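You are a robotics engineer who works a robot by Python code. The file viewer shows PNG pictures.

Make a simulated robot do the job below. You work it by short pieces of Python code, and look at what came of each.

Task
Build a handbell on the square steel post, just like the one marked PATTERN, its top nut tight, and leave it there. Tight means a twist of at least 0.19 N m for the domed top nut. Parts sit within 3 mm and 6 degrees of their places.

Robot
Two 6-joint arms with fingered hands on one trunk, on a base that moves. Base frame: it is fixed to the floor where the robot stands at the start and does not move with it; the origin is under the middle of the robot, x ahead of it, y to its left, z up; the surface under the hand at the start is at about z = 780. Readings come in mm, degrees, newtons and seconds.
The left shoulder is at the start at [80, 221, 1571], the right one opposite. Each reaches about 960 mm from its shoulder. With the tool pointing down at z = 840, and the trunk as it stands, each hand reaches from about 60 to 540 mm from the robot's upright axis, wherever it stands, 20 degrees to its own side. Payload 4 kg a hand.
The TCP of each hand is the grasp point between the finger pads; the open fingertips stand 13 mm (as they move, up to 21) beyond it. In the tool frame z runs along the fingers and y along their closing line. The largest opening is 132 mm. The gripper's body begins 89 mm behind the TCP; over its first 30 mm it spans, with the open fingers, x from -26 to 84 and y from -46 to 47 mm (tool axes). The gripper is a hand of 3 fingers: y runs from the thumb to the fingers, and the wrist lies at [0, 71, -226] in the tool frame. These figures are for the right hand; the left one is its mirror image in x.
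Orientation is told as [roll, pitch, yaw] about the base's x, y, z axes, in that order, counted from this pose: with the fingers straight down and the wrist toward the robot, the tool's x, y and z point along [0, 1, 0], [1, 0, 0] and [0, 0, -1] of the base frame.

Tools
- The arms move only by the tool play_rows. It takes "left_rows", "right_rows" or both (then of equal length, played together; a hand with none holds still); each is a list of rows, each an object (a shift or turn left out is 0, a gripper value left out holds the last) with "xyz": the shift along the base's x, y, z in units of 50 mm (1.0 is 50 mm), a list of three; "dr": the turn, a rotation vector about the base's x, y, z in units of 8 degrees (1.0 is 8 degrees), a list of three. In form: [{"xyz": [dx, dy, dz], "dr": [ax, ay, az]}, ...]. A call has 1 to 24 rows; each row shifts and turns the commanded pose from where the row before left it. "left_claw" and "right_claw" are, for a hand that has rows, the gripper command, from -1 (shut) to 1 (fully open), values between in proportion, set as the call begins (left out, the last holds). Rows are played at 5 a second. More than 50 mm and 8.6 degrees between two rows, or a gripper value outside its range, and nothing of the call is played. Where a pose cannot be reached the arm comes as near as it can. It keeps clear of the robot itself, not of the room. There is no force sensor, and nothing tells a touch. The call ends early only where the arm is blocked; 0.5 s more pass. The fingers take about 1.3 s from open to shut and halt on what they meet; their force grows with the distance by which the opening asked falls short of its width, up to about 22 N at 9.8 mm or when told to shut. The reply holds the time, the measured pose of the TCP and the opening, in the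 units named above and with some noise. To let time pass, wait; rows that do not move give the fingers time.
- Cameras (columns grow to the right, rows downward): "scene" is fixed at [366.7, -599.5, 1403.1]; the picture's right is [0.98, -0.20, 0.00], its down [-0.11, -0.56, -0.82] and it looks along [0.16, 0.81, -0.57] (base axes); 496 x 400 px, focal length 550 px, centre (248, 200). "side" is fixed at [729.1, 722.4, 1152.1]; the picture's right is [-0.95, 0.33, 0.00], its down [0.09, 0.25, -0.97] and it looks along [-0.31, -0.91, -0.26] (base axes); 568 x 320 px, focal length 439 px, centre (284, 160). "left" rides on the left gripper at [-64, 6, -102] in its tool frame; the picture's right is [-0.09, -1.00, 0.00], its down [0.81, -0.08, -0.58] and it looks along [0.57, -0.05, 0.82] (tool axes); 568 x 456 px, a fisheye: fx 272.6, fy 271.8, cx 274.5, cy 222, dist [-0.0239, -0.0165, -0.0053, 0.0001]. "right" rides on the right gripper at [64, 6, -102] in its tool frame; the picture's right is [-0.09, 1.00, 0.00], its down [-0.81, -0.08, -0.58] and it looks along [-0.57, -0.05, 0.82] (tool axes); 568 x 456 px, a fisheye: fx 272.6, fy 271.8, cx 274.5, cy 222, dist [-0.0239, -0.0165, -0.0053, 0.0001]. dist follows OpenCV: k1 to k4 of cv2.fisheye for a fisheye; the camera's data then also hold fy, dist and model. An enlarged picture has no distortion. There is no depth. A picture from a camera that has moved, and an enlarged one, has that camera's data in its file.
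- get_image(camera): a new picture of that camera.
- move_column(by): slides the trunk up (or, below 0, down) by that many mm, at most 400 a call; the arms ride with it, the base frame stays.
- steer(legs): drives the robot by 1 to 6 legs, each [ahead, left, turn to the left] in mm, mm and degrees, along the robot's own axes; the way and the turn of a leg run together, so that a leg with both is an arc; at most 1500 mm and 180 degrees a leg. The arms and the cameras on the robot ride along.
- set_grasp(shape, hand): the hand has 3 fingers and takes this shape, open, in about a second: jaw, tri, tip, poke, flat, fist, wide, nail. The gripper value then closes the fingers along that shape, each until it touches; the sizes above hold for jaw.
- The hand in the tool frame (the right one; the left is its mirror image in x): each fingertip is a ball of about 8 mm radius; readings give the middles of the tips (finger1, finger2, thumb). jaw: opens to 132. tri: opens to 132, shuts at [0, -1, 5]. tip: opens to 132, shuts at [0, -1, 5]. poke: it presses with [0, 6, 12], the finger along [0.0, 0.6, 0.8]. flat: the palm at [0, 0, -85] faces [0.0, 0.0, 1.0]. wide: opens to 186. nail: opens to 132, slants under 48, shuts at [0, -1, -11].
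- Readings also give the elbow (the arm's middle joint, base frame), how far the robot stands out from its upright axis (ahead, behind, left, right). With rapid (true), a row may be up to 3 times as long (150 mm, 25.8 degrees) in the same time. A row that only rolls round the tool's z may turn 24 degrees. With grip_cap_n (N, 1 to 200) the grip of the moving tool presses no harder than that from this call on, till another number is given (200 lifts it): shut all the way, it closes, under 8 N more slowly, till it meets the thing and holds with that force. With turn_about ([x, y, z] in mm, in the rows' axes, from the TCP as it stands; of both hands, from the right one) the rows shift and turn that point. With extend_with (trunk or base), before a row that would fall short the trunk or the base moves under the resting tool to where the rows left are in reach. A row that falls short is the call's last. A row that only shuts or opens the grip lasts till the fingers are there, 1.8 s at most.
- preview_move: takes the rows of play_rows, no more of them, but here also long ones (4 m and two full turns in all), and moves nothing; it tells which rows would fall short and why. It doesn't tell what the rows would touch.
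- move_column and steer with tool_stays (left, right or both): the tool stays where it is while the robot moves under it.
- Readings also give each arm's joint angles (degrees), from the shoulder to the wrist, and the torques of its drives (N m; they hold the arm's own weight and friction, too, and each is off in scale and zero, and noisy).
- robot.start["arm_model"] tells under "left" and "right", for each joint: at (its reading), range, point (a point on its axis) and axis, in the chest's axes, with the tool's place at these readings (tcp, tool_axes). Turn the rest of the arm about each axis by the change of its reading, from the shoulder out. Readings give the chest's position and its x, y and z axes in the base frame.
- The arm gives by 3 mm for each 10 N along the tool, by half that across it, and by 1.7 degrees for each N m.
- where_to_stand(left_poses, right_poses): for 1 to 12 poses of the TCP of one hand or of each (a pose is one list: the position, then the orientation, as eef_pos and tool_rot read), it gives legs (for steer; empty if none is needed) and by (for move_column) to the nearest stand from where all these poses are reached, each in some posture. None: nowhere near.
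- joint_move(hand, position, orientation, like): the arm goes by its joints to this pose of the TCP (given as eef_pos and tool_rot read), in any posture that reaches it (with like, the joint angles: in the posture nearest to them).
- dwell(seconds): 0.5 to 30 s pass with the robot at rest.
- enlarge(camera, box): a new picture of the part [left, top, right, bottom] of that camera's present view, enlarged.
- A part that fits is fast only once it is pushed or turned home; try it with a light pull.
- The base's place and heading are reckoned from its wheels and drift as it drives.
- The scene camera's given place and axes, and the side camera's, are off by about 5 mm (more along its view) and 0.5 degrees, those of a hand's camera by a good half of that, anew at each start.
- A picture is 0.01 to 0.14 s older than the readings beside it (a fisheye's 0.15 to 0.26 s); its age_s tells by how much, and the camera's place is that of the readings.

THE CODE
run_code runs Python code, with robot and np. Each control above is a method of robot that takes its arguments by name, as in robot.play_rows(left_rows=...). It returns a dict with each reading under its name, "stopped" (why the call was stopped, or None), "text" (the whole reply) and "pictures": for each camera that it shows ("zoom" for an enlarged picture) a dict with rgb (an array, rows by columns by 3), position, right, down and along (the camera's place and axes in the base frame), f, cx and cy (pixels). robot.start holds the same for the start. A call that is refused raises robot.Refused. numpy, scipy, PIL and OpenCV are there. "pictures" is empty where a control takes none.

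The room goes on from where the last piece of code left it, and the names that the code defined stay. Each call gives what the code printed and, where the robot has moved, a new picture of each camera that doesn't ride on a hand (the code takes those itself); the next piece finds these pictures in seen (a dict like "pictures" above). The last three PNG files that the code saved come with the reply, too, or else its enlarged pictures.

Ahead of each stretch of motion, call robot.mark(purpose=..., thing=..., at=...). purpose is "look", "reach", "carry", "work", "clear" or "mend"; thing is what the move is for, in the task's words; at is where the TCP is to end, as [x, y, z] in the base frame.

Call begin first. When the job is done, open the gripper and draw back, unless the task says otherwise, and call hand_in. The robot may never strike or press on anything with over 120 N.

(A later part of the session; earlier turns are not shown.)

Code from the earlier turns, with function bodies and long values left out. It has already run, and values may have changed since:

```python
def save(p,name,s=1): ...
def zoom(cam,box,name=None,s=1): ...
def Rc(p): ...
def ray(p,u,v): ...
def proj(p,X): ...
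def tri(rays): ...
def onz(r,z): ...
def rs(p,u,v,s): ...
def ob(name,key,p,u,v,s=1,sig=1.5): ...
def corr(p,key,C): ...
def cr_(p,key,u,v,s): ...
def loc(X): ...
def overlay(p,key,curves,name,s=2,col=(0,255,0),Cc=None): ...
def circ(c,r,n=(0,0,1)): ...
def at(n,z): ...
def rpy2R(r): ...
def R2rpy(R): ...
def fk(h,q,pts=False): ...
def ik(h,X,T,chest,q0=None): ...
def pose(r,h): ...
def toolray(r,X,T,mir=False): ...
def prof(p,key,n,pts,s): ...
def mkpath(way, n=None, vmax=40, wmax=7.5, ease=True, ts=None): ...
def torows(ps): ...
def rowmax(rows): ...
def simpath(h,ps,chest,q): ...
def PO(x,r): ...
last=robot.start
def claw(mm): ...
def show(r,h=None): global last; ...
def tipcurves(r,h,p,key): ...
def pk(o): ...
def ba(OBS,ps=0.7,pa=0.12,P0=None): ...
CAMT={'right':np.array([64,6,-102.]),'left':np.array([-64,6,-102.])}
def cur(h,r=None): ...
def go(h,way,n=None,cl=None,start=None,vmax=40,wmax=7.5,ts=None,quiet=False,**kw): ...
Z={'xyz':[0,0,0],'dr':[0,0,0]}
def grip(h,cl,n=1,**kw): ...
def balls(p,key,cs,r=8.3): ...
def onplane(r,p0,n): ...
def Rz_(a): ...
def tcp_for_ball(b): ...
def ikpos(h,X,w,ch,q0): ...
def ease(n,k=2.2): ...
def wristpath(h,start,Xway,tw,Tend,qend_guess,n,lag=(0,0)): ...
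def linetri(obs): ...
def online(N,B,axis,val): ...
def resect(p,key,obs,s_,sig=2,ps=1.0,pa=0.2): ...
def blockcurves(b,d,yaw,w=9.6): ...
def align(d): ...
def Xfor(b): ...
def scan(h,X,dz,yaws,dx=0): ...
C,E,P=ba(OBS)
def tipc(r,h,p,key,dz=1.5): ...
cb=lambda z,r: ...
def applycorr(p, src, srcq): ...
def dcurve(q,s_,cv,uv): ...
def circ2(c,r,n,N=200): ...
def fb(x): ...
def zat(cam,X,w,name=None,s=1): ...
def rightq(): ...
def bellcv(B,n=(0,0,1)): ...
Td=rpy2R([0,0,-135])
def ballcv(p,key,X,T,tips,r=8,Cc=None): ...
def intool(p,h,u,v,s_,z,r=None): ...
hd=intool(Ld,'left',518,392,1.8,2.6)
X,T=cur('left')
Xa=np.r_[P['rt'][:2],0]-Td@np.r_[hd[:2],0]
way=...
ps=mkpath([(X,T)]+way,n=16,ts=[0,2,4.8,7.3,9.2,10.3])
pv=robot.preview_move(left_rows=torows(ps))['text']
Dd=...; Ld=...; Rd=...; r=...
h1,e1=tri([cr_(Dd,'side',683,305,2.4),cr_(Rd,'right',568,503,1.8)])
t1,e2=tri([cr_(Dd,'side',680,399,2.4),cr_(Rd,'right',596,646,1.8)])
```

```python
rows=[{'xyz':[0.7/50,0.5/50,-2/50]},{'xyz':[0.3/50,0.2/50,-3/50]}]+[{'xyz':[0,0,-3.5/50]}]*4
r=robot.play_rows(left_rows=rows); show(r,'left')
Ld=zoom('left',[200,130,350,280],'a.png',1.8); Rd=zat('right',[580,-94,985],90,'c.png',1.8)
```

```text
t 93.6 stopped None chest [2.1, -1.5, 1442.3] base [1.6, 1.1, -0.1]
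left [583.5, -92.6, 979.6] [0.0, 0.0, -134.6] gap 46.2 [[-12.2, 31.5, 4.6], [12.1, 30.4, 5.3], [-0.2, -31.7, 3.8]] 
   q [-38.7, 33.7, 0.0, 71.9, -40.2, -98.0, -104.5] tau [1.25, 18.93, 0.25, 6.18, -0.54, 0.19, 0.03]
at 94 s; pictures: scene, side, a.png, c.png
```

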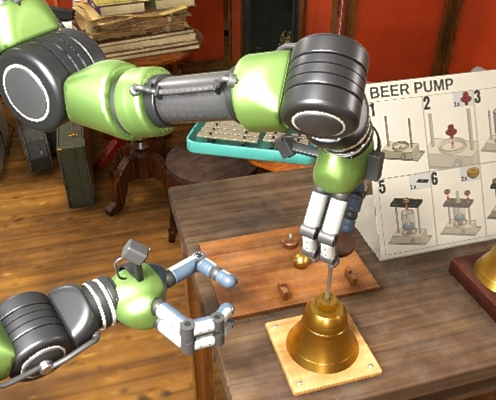

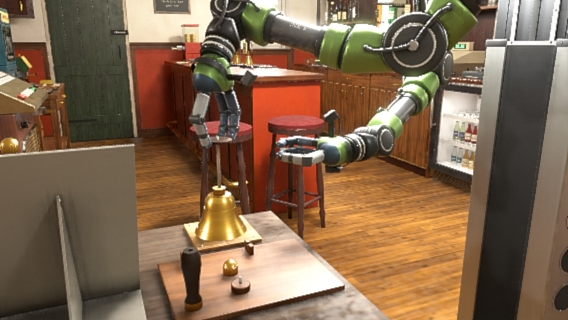

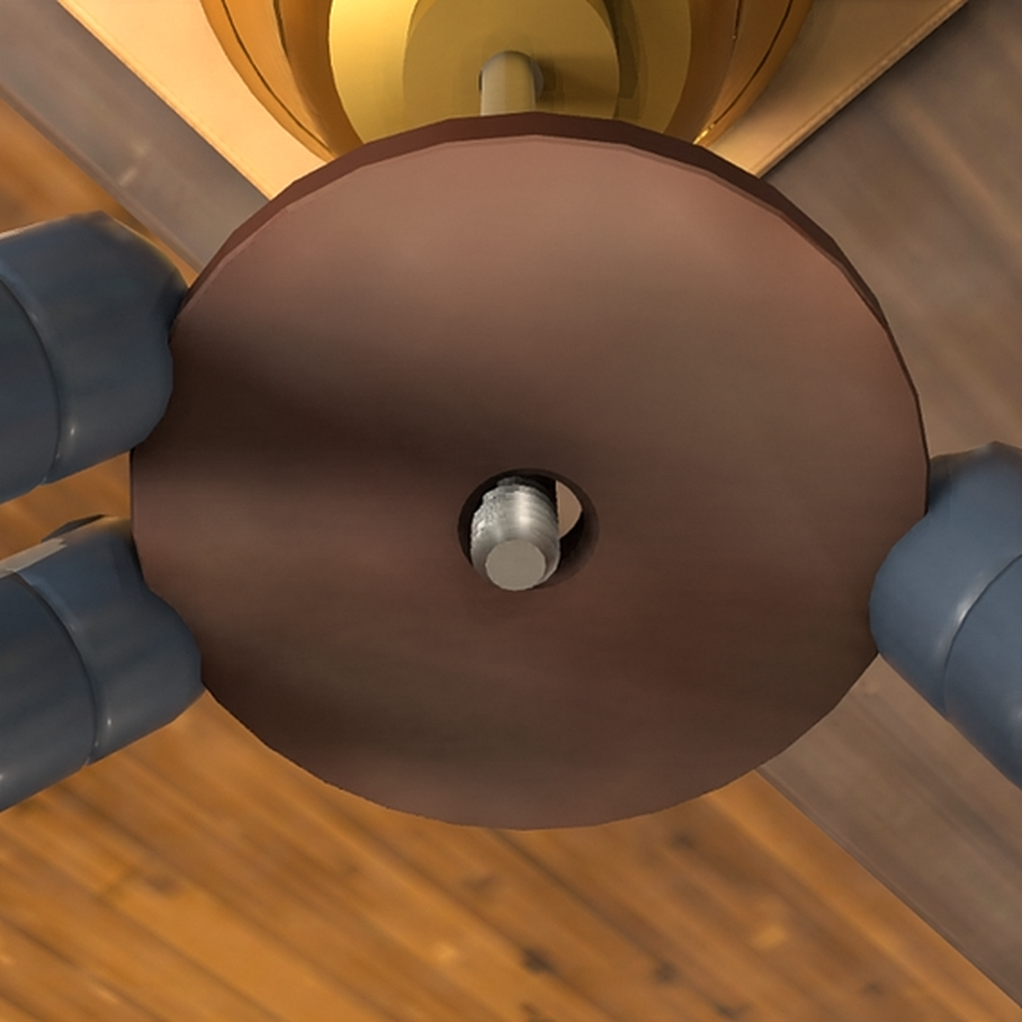

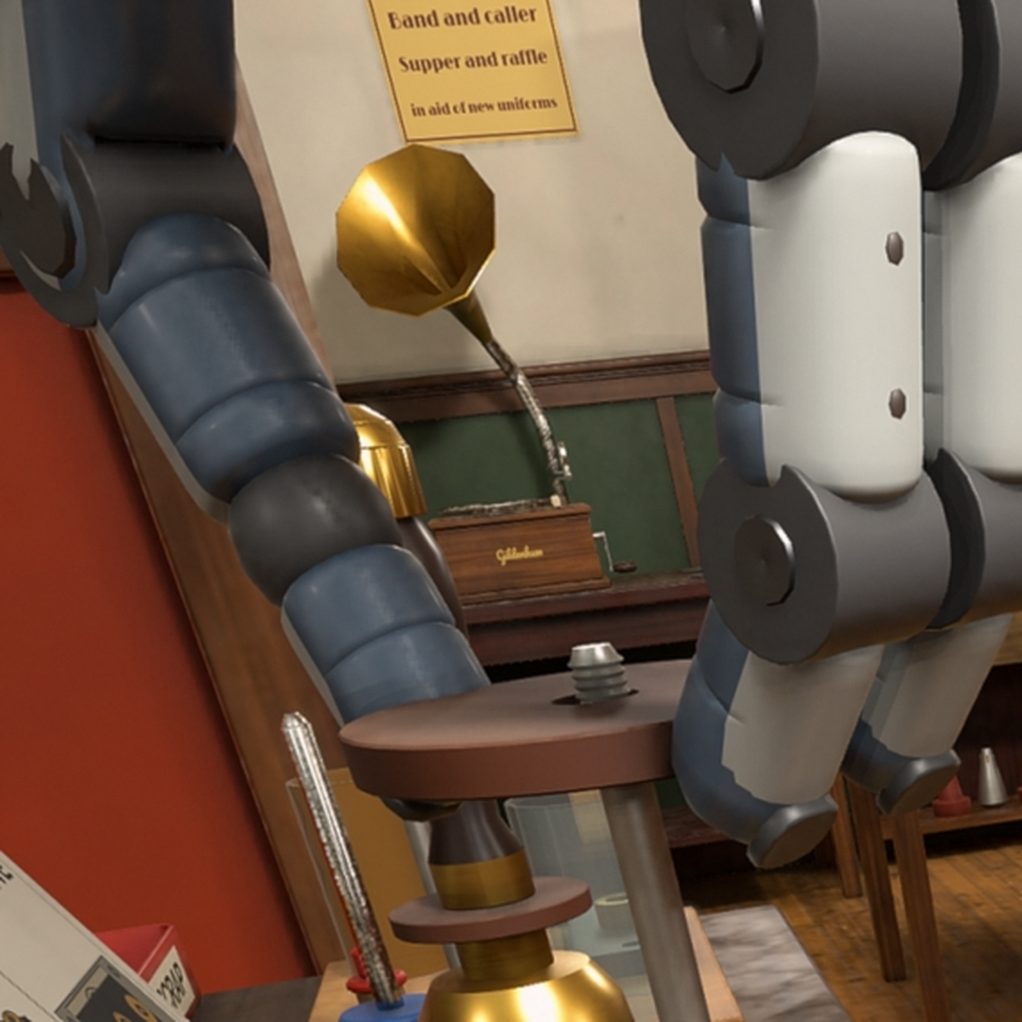

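```python
X,T=cur('left'); print(X)
X1=X+[-0.65,-0.65,-79.5]
r=go('left',[(X+[-0.65,-0.65,-15],T),(X1,T)],n=8,start=(X,T))
Dd=zat('side',[580,-94,980],230,'b.png',2.4); Sd=zat('scene',[580,-94,990],230,'c.png',2.4); Ld=zoom('left',[200,130,350,280],'a.png',1.4)
print(cur('left')[0])
```

```text
[583.24 -92.23 978.85]
(np.float64(13.063024748393332), np.float64(0.0), 8)
t 95.6 stopped None chest [2.2, -1.6, 1442.3] base [1.6, 1.1, -0.1]
left [582.3, -92.2, 899.0] [-0.2, 0.0, -134.7] gap 46.2 [[-12.2, 31.5, 4.6], [12.1, 30.4, 5.3], [-0.2, -31.7, 3.8]] 
   q [-38.8, 33.0, 0.0, 59.7, -39.8, -88.4, -96.3] tau [1.09, 18.59, -0.13, 6.32, -0.48, 0.17, 0.01]
[581.73 -92.75 898.79]
at 96 s; pictures: scene, side, b.png, c.png, a.png
```

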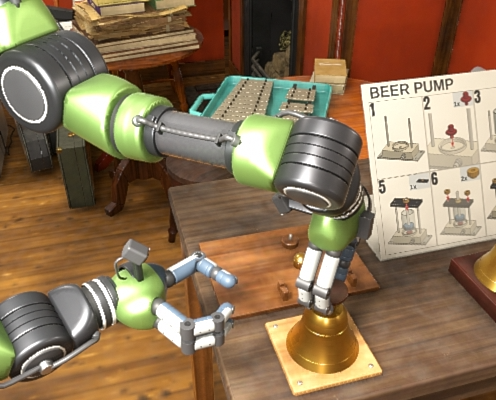

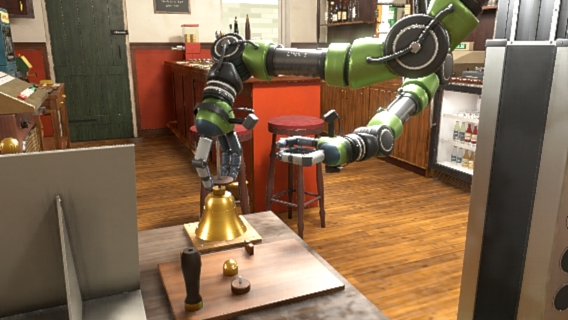

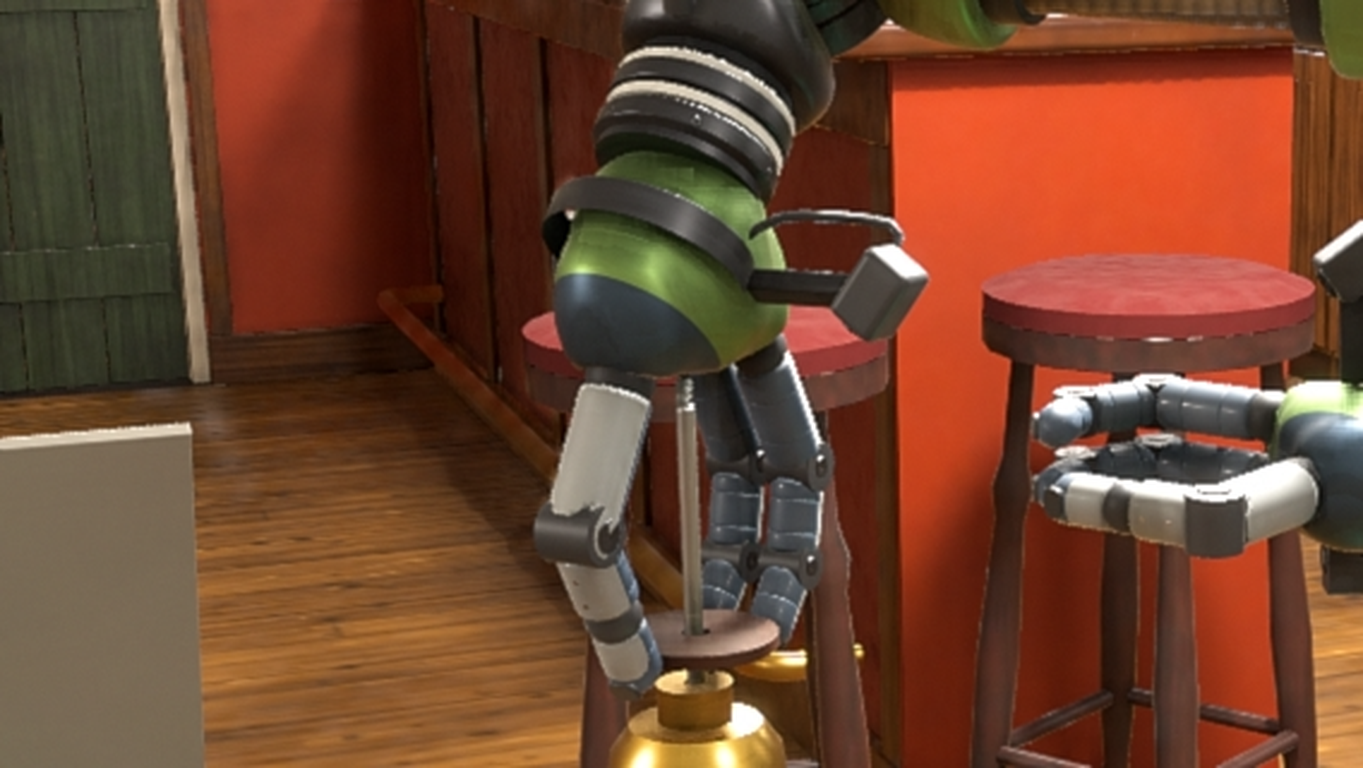

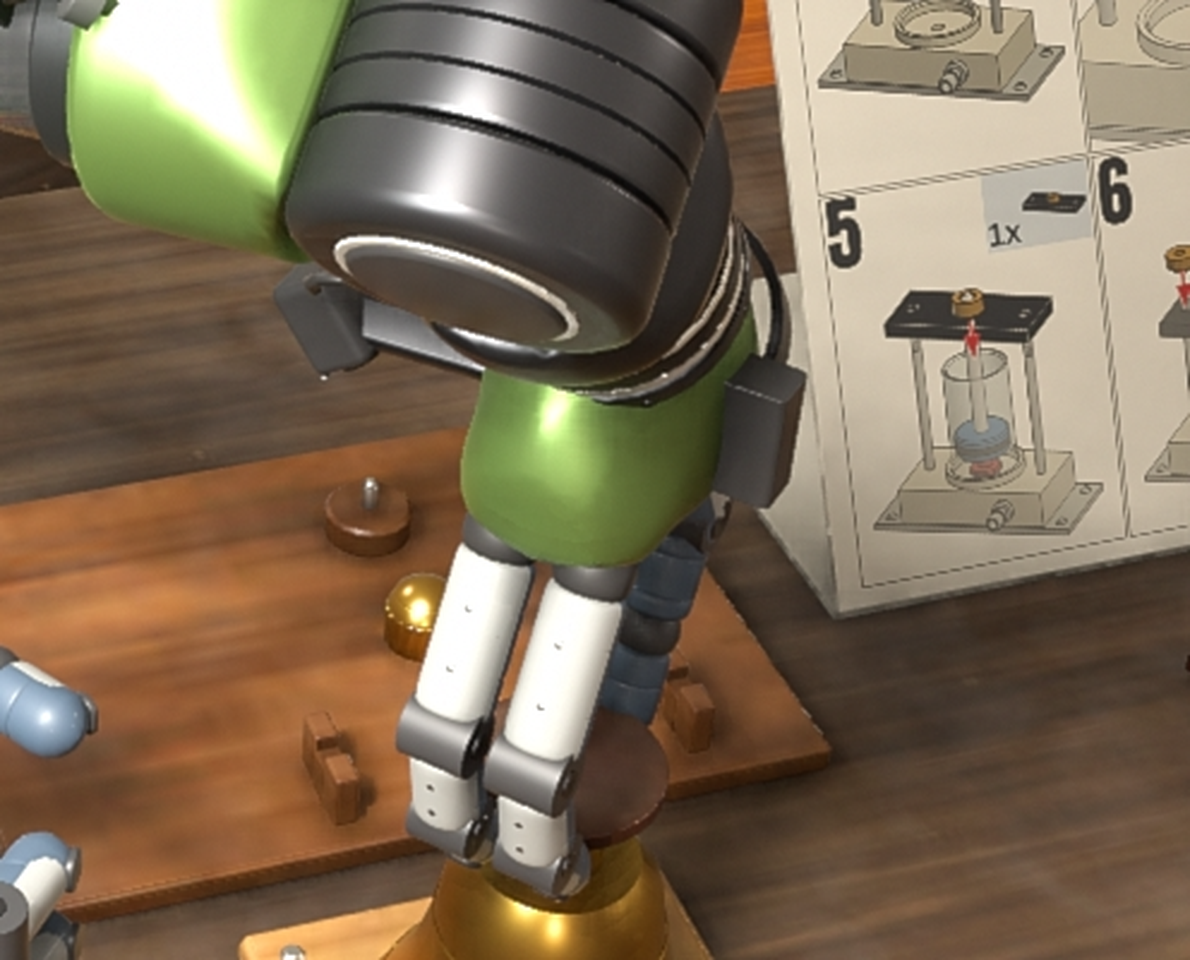

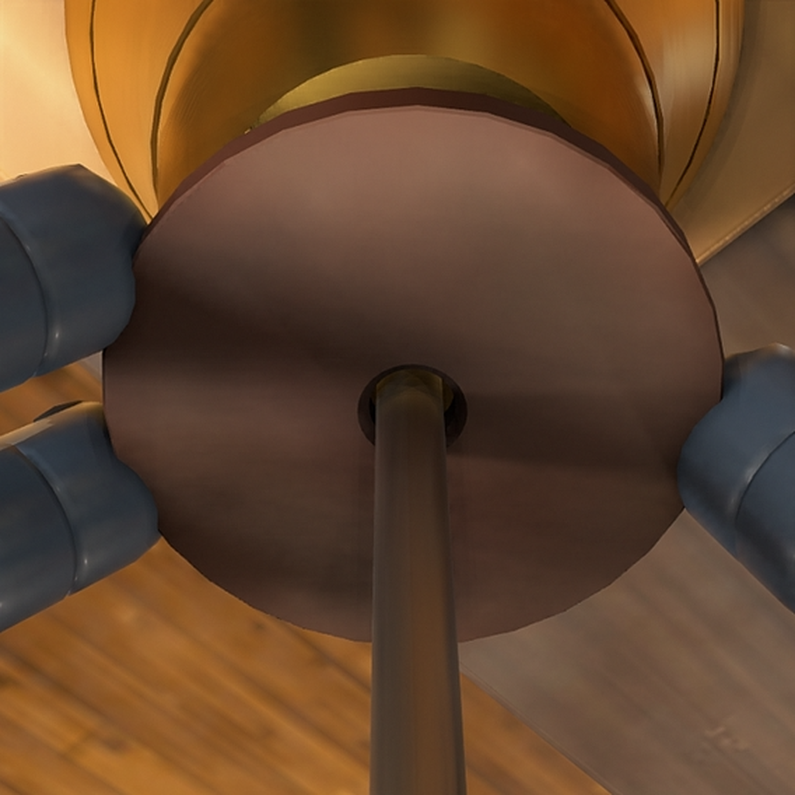

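```python
X,T=cur('left')
for uv in [(805,378),(783,400),(722,382),(770,505),(790,300)]:
    o,d=cr_(Sd,'scene',*uv,2.4)
    print(uv,[ (T.T@(o+d*(yy-o[1])/d[1]-X)).round(0) for yy in (-140,-120,-100,-80)])
for uv in [(542,230),(535,535),(555,290)]:
    o,d=cr_(Dd,'side',*uv,2.4)
    print(uv,[ (T.T@(o+d*(yy-o[1])/d[1]-X)).round(0) for yy in (-120,-100,-80,-60,-40)])
robot.mark(purpose='clear',thing='leather disc',at=[580.0,-90.0,1005.0])
r=grip('left',claw(60),1)
Dd=zat('side',[580,-94,900],110,'b.png',2.4)
```

```text
(805, 378) [array([  49.,   17., -150.]), array([  43.,   -4., -134.]), array([  36.,  -26., -119.]), array([  29.,  -47., -103.])]
(783, 400) [array([  46.,   20., -145.]), array([  40.,   -1., -129.]), array([  33.,  -23., -113.]), array([ 26., -44., -97.])]
(722, 382) [array([  36.,   30., -152.]), array([  29.,    9., -136.]), array([  21.,  -11., -121.]), array([  14.,  -32., -105.])]
(770, 505) [array([  47.,   20., -116.]), array([ 40.,  -2., -99.]), array([ 33., -23., -82.]), array([ 27., -45., -65.])]
(790, 300) [array([  45.,   21., -171.]), array([  38.,    0., -156.]), array([  31.,  -21., -142.]), array([  24.,  -42., -127.])]
(542, 230) [array([  46.,   -7., -130.]), array([  33.,  -23., -133.]), array([  21.,  -39., -136.]), array([   9.,  -55., -138.]), array([  -4.,  -71., -141.])]
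(535, 535) [array([ 51., -13., -29.]), array([ 39., -28., -34.]), array([ 26., -44., -40.]), array([ 14., -60., -45.]), array([  2., -76., -50.])]
(555, 290) [array([  43.,   -5., -110.]), array([  31.,  -21., -114.]), array([  19.,  -37., -117.]), array([   7.,  -53., -120.]), array([  -5.,  -69., -124.])]
t 96.8 stopped None chest [2.1, -1.4, 1442.3] base [1.6, 1.1, -0.1]
left [582.3, -91.9, 898.9] [-0.1, 0.0, -134.7] gap 59.2 [[-11.6, 37.7, 5.7], [12.0, 36.2, 5.0], [-0.2, -38.1, 3.6]] 
   q [-38.8, 33.0, 0.0, 59.7, -39.8, -88.3, -96.3] tau [0.83, 19.3, -0.36, 6.78, -0.47, 0.13, -0.03]
at 97 s; pictures: scene, side, b.png
```

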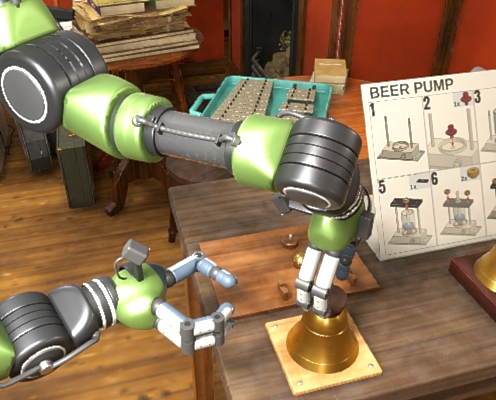

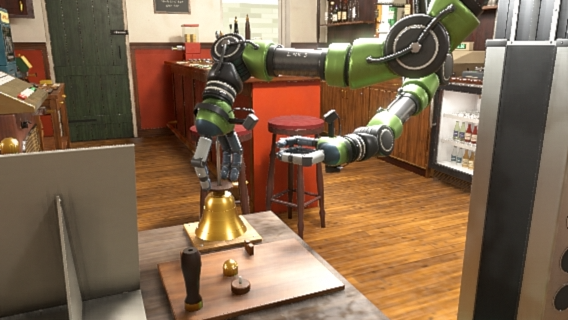

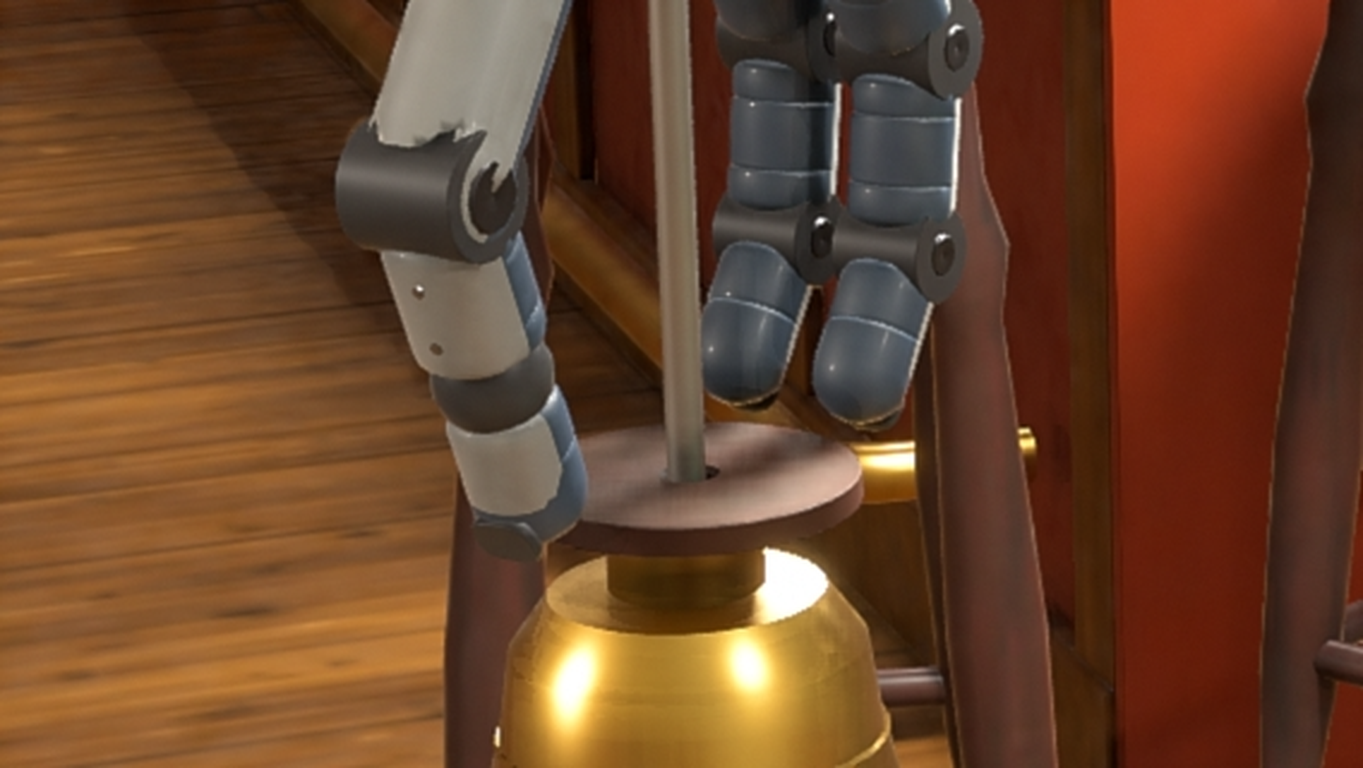

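```python
X,T=cur('left')
Th=rpy2R([0,0,-120])
Xh=np.array([668.5,156.6,862.0])-Th@[0,2.0,0]
robot.mark(purpose='reach',thing='handle',at=[float(v) for v in Xh])
way=[(X+[0,0,60],T),(np.array([X[0]-2,X[1]+5,1006]),T),(np.array([600,-20,1006.]),rpy2R([0,0,-130])),(np.array([655,120,950.]),Th),(np.array([Xh[0]-1,Xh[1]-2,912.]),Th),(Xh+[0,0,30],Th)]
ps=mkpath([(X,T)]+way,n=16); print(np.array([p[0] for p in ps]).round(0)); print(rowmax(torows(ps)))
pv=robot.preview_move(left_rows=torows(ps))['text']; print(pv)
if pv.startswith('every row'):
    r=robot.play_rows(left_rows=torows(ps),left_claw=claw(48)); show(r,'left')
    Lh=zoom('left',[190,110,360,280],'a.png',1.8); Dh=zat('side',[668,156,870],150,'b.png',2.4); Sh=zat('scene',[668,156,860],110,'c.png',2.4)
    print(cur('left')[0])
```

```text
[[ 582.  -93.  899.]
 [ 582.  -93.  908.]
 [ 582.  -93.  931.]
 [ 582.  -93.  960.]
 [ 580.  -90.  996.]
 [ 581.  -82. 1006.]
 [ 589.  -53. 1006.]
 [ 600.  -20. 1006.]
 [ 610.    7. 1003.]
 [ 620.   34.  996.]
 [ 631.   61.  985.]
 [ 641.   86.  971.]
 [ 651.  110.  957.]
 [ 660.  133.  941.]
 [ 667.  154.  920.]
 [ 669.  158.  900.]
 [ 669.  158.  892.]]
(np.float64(36.17613524520136), np.float64(1.955128040914144), 16)
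every row is in reach
left fingertips at the last pose, as now bent (base frame): [[641.0, 131.0, 887.0], [662.0, 119.0, 887.0], [689.0, 190.0, 888.0]]
t 101.1 stopped None chest [1.5, -1.1, 1441.2] base [1.6, 1.1, -0.1]
left [670.6, 158.8, 892.5] [0.0, -0.1, -120.1] gap 47.8 [[-12.0, 31.9, 5.0], [12.3, 32.7, 4.7], [1.0, -33.3, 3.9]] 
   q [-12.6, 30.4, 0.0, 62.9, -38.3, -81.3, -105.6] tau [-0.03, 18.14, -0.45, 7.57, -0.48, 0.08, 0.05]
[669.74 158.77 891.89]
at 101 s; pictures: scene, side, a.png, b.png, c.png
```

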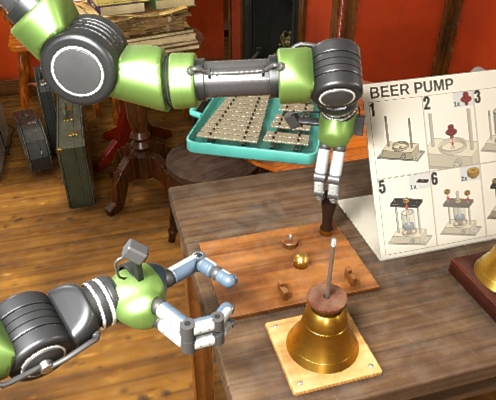

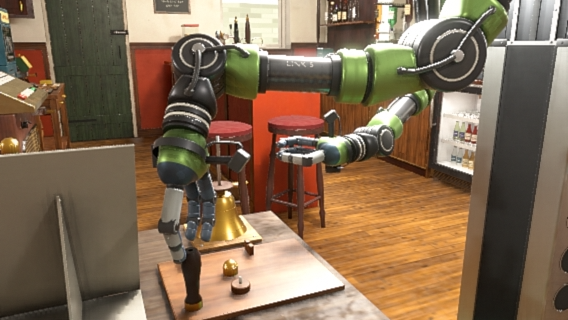

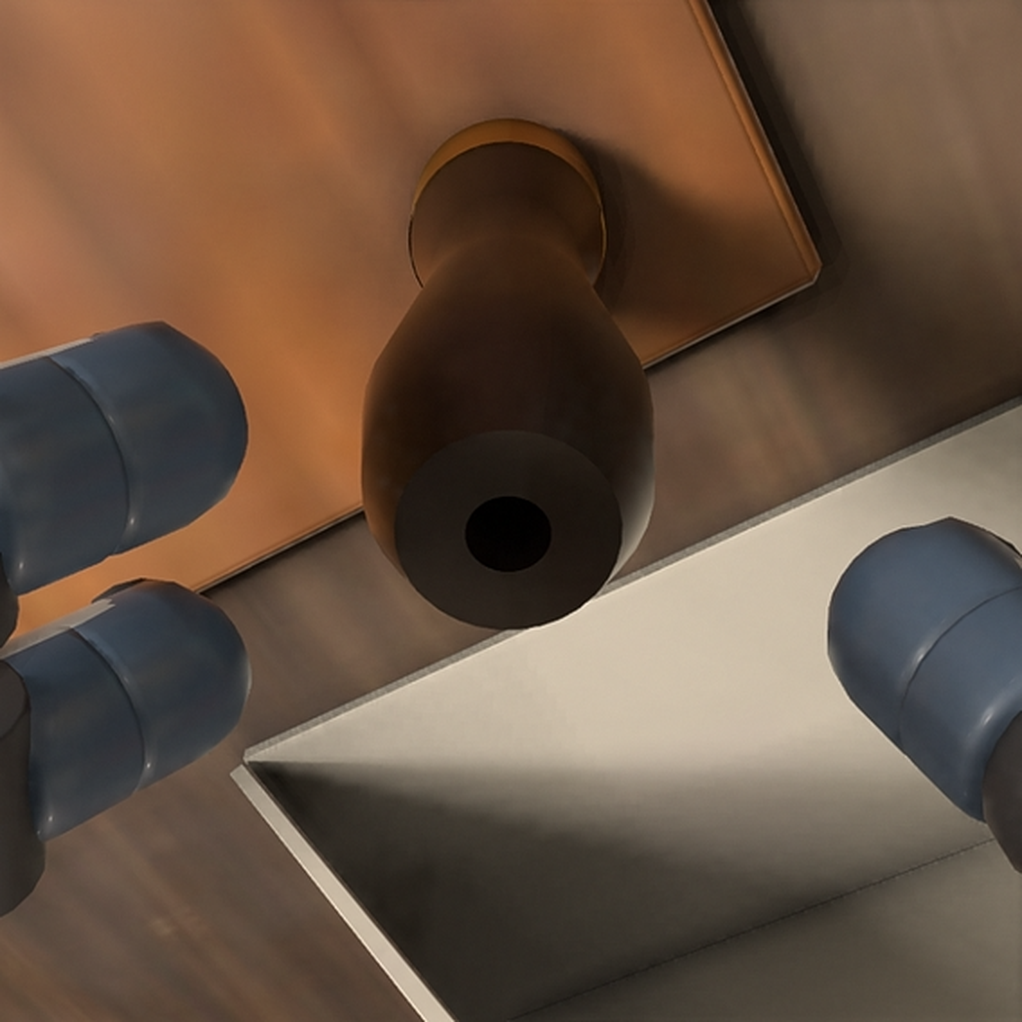

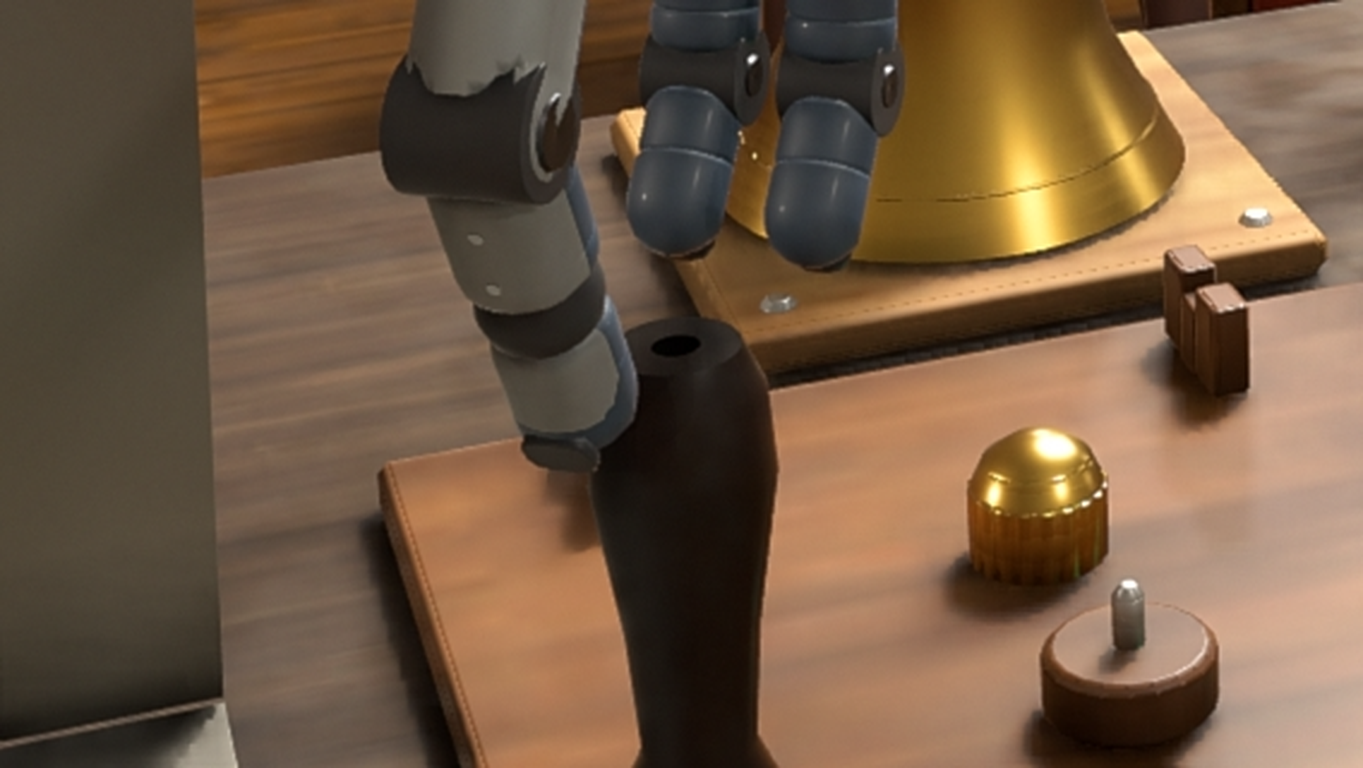

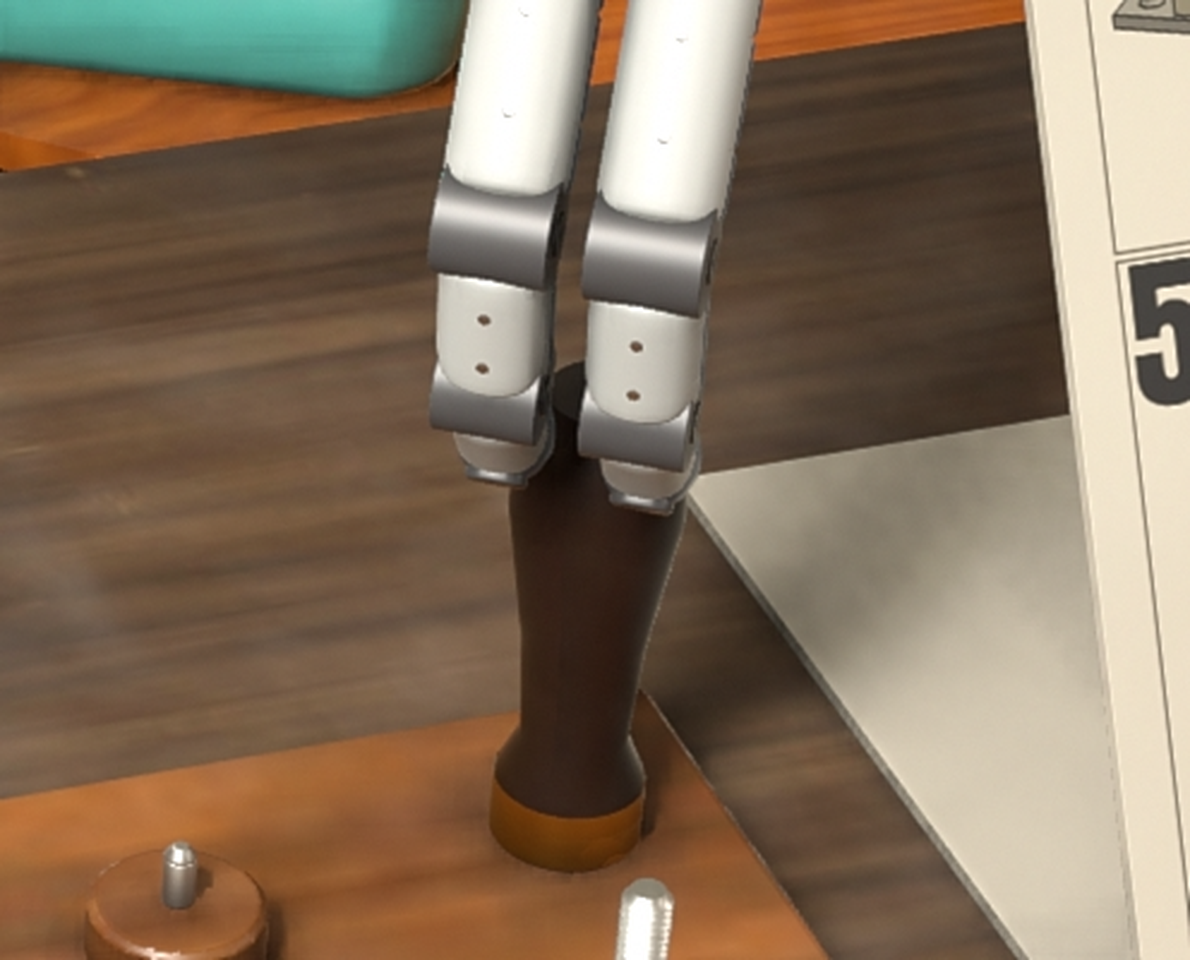

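```python
X,T=cur('left')
h1,e=tri([cr_(Lh,'left',508,534,1.8),cr_(Dh,'side',676,346,2.4)]); print(h1,e,T.T@(h1-X))
for z in (14,15,16): print(intool(Lh,'left',508,534,1.8,z))
tips=np.array(last['left_fingertips'])
overlay(Dh,'side',[circ(h1,9.7)]+ballcv(Dh,'side',X,T,tips),'b.png',2.4)
```

```text
[668.51 156.12 877.09] [0.24 0.24] [ 0.26  2.88 14.81]
[ 1.15  2.4  14.  ]
[ 1.71  2.34 15.  ]
[ 2.27  2.29 16.  ]
at 101 s; pictures: b.png
```

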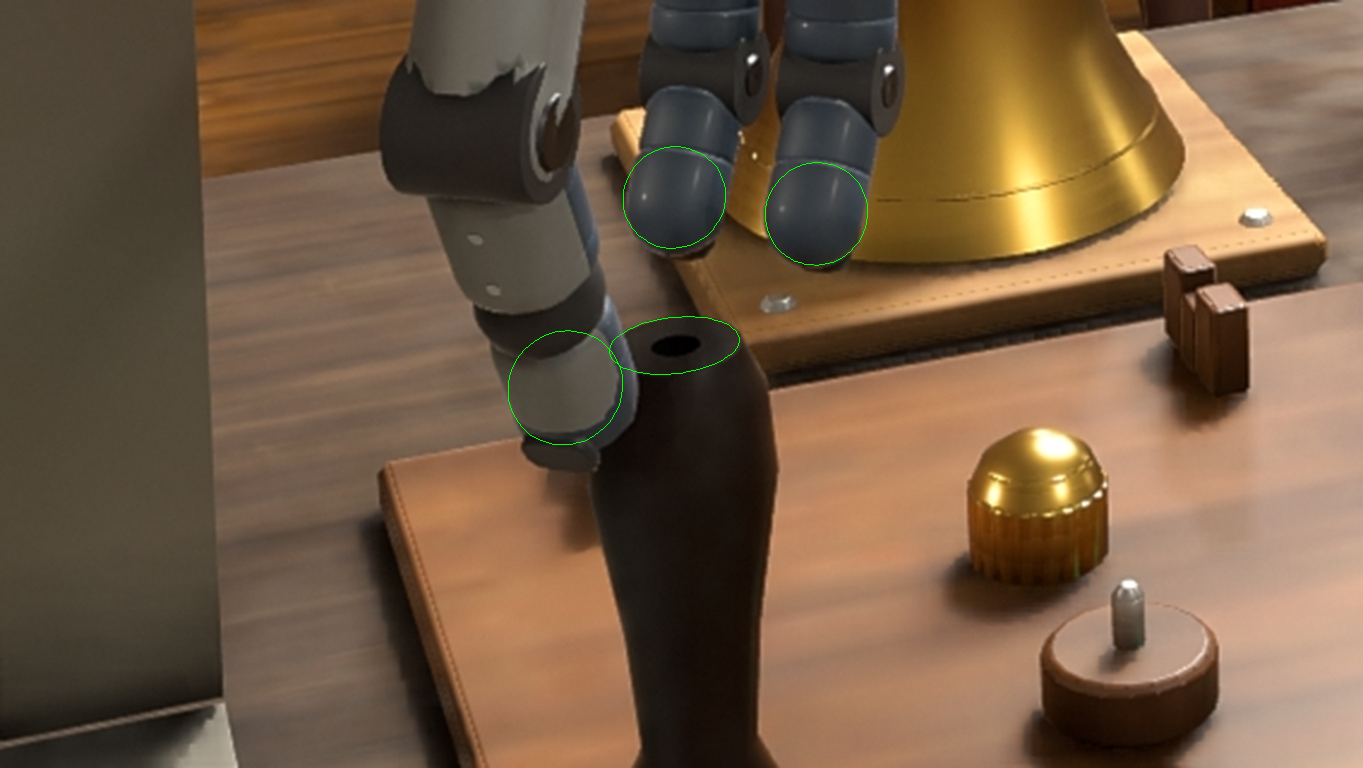

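```python
X1=X+T@[0.9,0.5,30.5]
r=go('left',[(X1,Th)],n=4,start=(X,T),cl=claw(38))
Lh=zoom('left',[170,150,380,360],'a.png',1.8); Dh=zat('side',[668,156,850],170)
X,T=cur('left'); tips=np.array(last['left_fingertips'])
print(X,T.T@(h1-X)); print(intool(Lh,'left',511,511,1.8,-16))
overlay(Dh,'side',[circ(h1,9.7)]+ballcv(Dh,'side',X,T,tips),'b.png',2.4)
Xc=np.array(Lh['position'])-T@CAMT['left']
overlay(Lh,'left',[circ(Xc+T@[0,2,-16],9.7),circ(Xc+T@[0,2,72],12.5)]+ballcv(Lh,'left',Xc,T,tips),'a.png',1.8)
```

```text
(np.float64(11.278159255014689), np.float64(0.05226441094481093), 4)
t 102.4 stopped None chest [1.5, -1.1, 1441.2] base [1.6, 1.1, -0.1]
left [670.2, 155.8, 861.7] [0.0, 0.0, -120.1] gap 37.6 [[-12.0, 26.2, 5.6], [10.9, 26.8, 5.0], [-0.2, -27.9, 4.4]] 
   q [-12.7, 31.3, 0.0, 56.4, -39.0, -77.0, -101.9] tau [0.31, 18.6, -0.43, 6.91, -0.64, 0.24, 0.0]
[669.94 156.55 860.9 ] [ -1.02   1.08 -16.19]
[ 17.29   0.82 -16.  ]
at 102 s; pictures: scene, side, b.png, a.png
```

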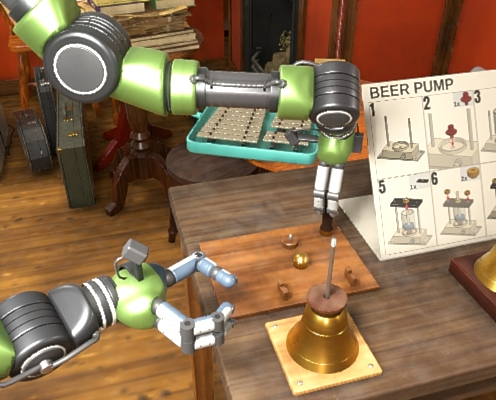

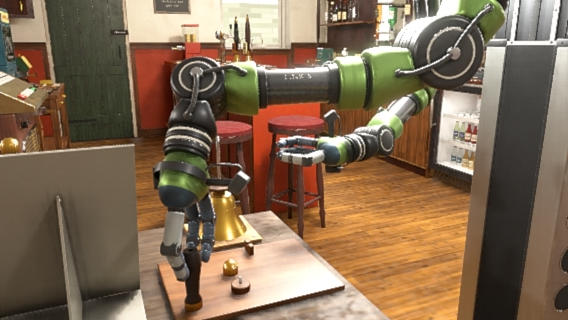

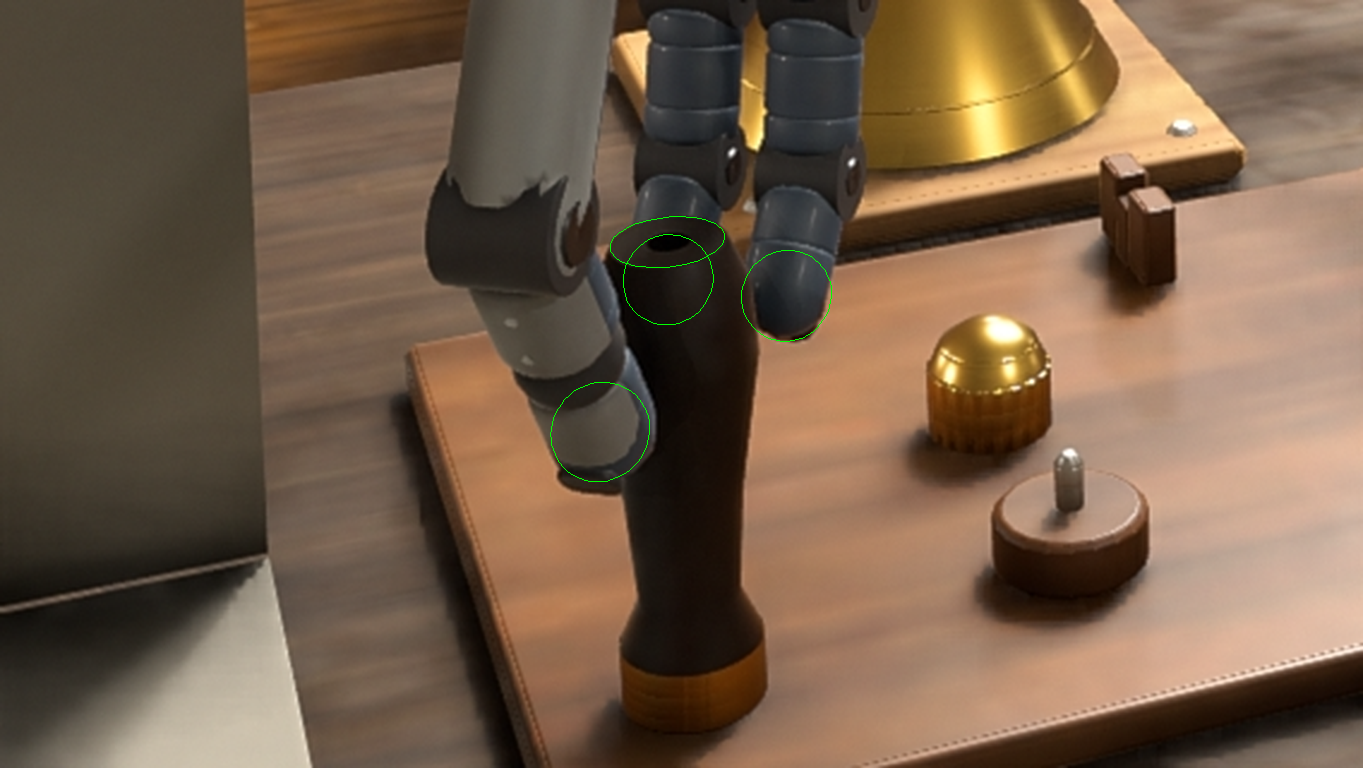

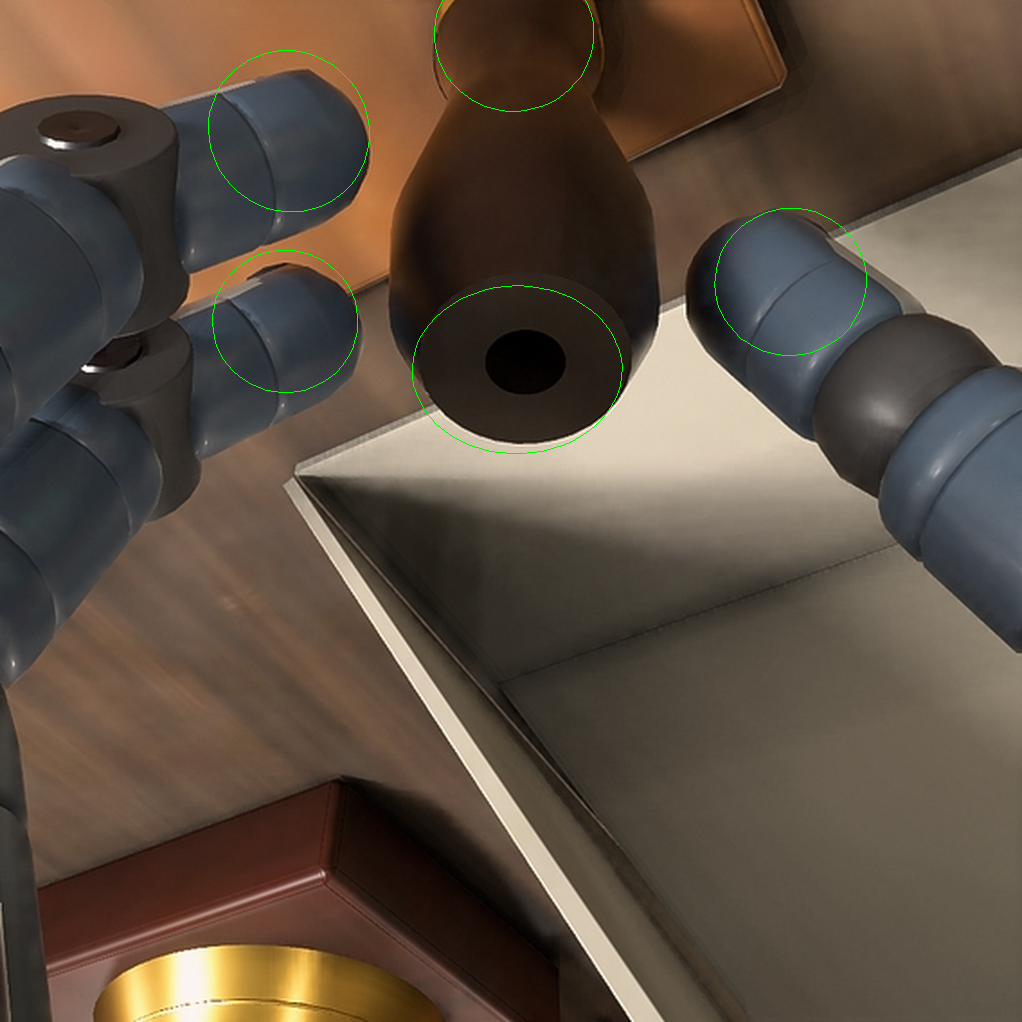

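```python
d=T@[-1.1,-0.6,0]
r=robot.play_rows(left_rows=[{'xyz':[float(v) for v in d/50]},Z,Z,Z,Z],left_claw=-1,grip_cap_n=6); show(r,'left')
r=grip('left',-1,2,grip_cap_n=14)
Lh=zoom('left',[170,100,380,310],'a.png',1.8); Dh=zat('side',[668,156,850],170,'b.png',2.4)
```

```text
t 103.7 stopped None chest [1.6, -1.1, 1441.2] base [1.6, 1.1, -0.1]
left [669.3, 157.5, 861.7] [0.0, -0.1, -120.1] gap 19.2 [[-11.4, 16.8, 5.2], [11.8, 17.7, 4.6], [0.3, -20.1, 4.4]] 
   q [-12.7, 31.0, 0.0, 56.8, -38.9, -77.1, -102.0] tau [0.52, 18.66, -0.37, 7.64, -0.47, 0.13, -0.08]
t 104.2 stopped None chest [1.5, -1.1, 1441.2] base [1.6, 1.1, -0.1]
left [669.3, 157.5, 861.7] [0.0, -0.1, -120.1] gap 19.3 [[-12.1, 16.1, 5.8], [12.5, 16.2, 5.4], [0.7, -18.9, 4.2]] 
   q [-12.7, 31.0, 0.0, 56.8, -38.9, -77.1, -102.0] tau [0.37, 19.07, -0.72, 7.39, -0.51, 0.18, 0.08]
at 104 s; pictures: scene, side, a.png, b.png
```

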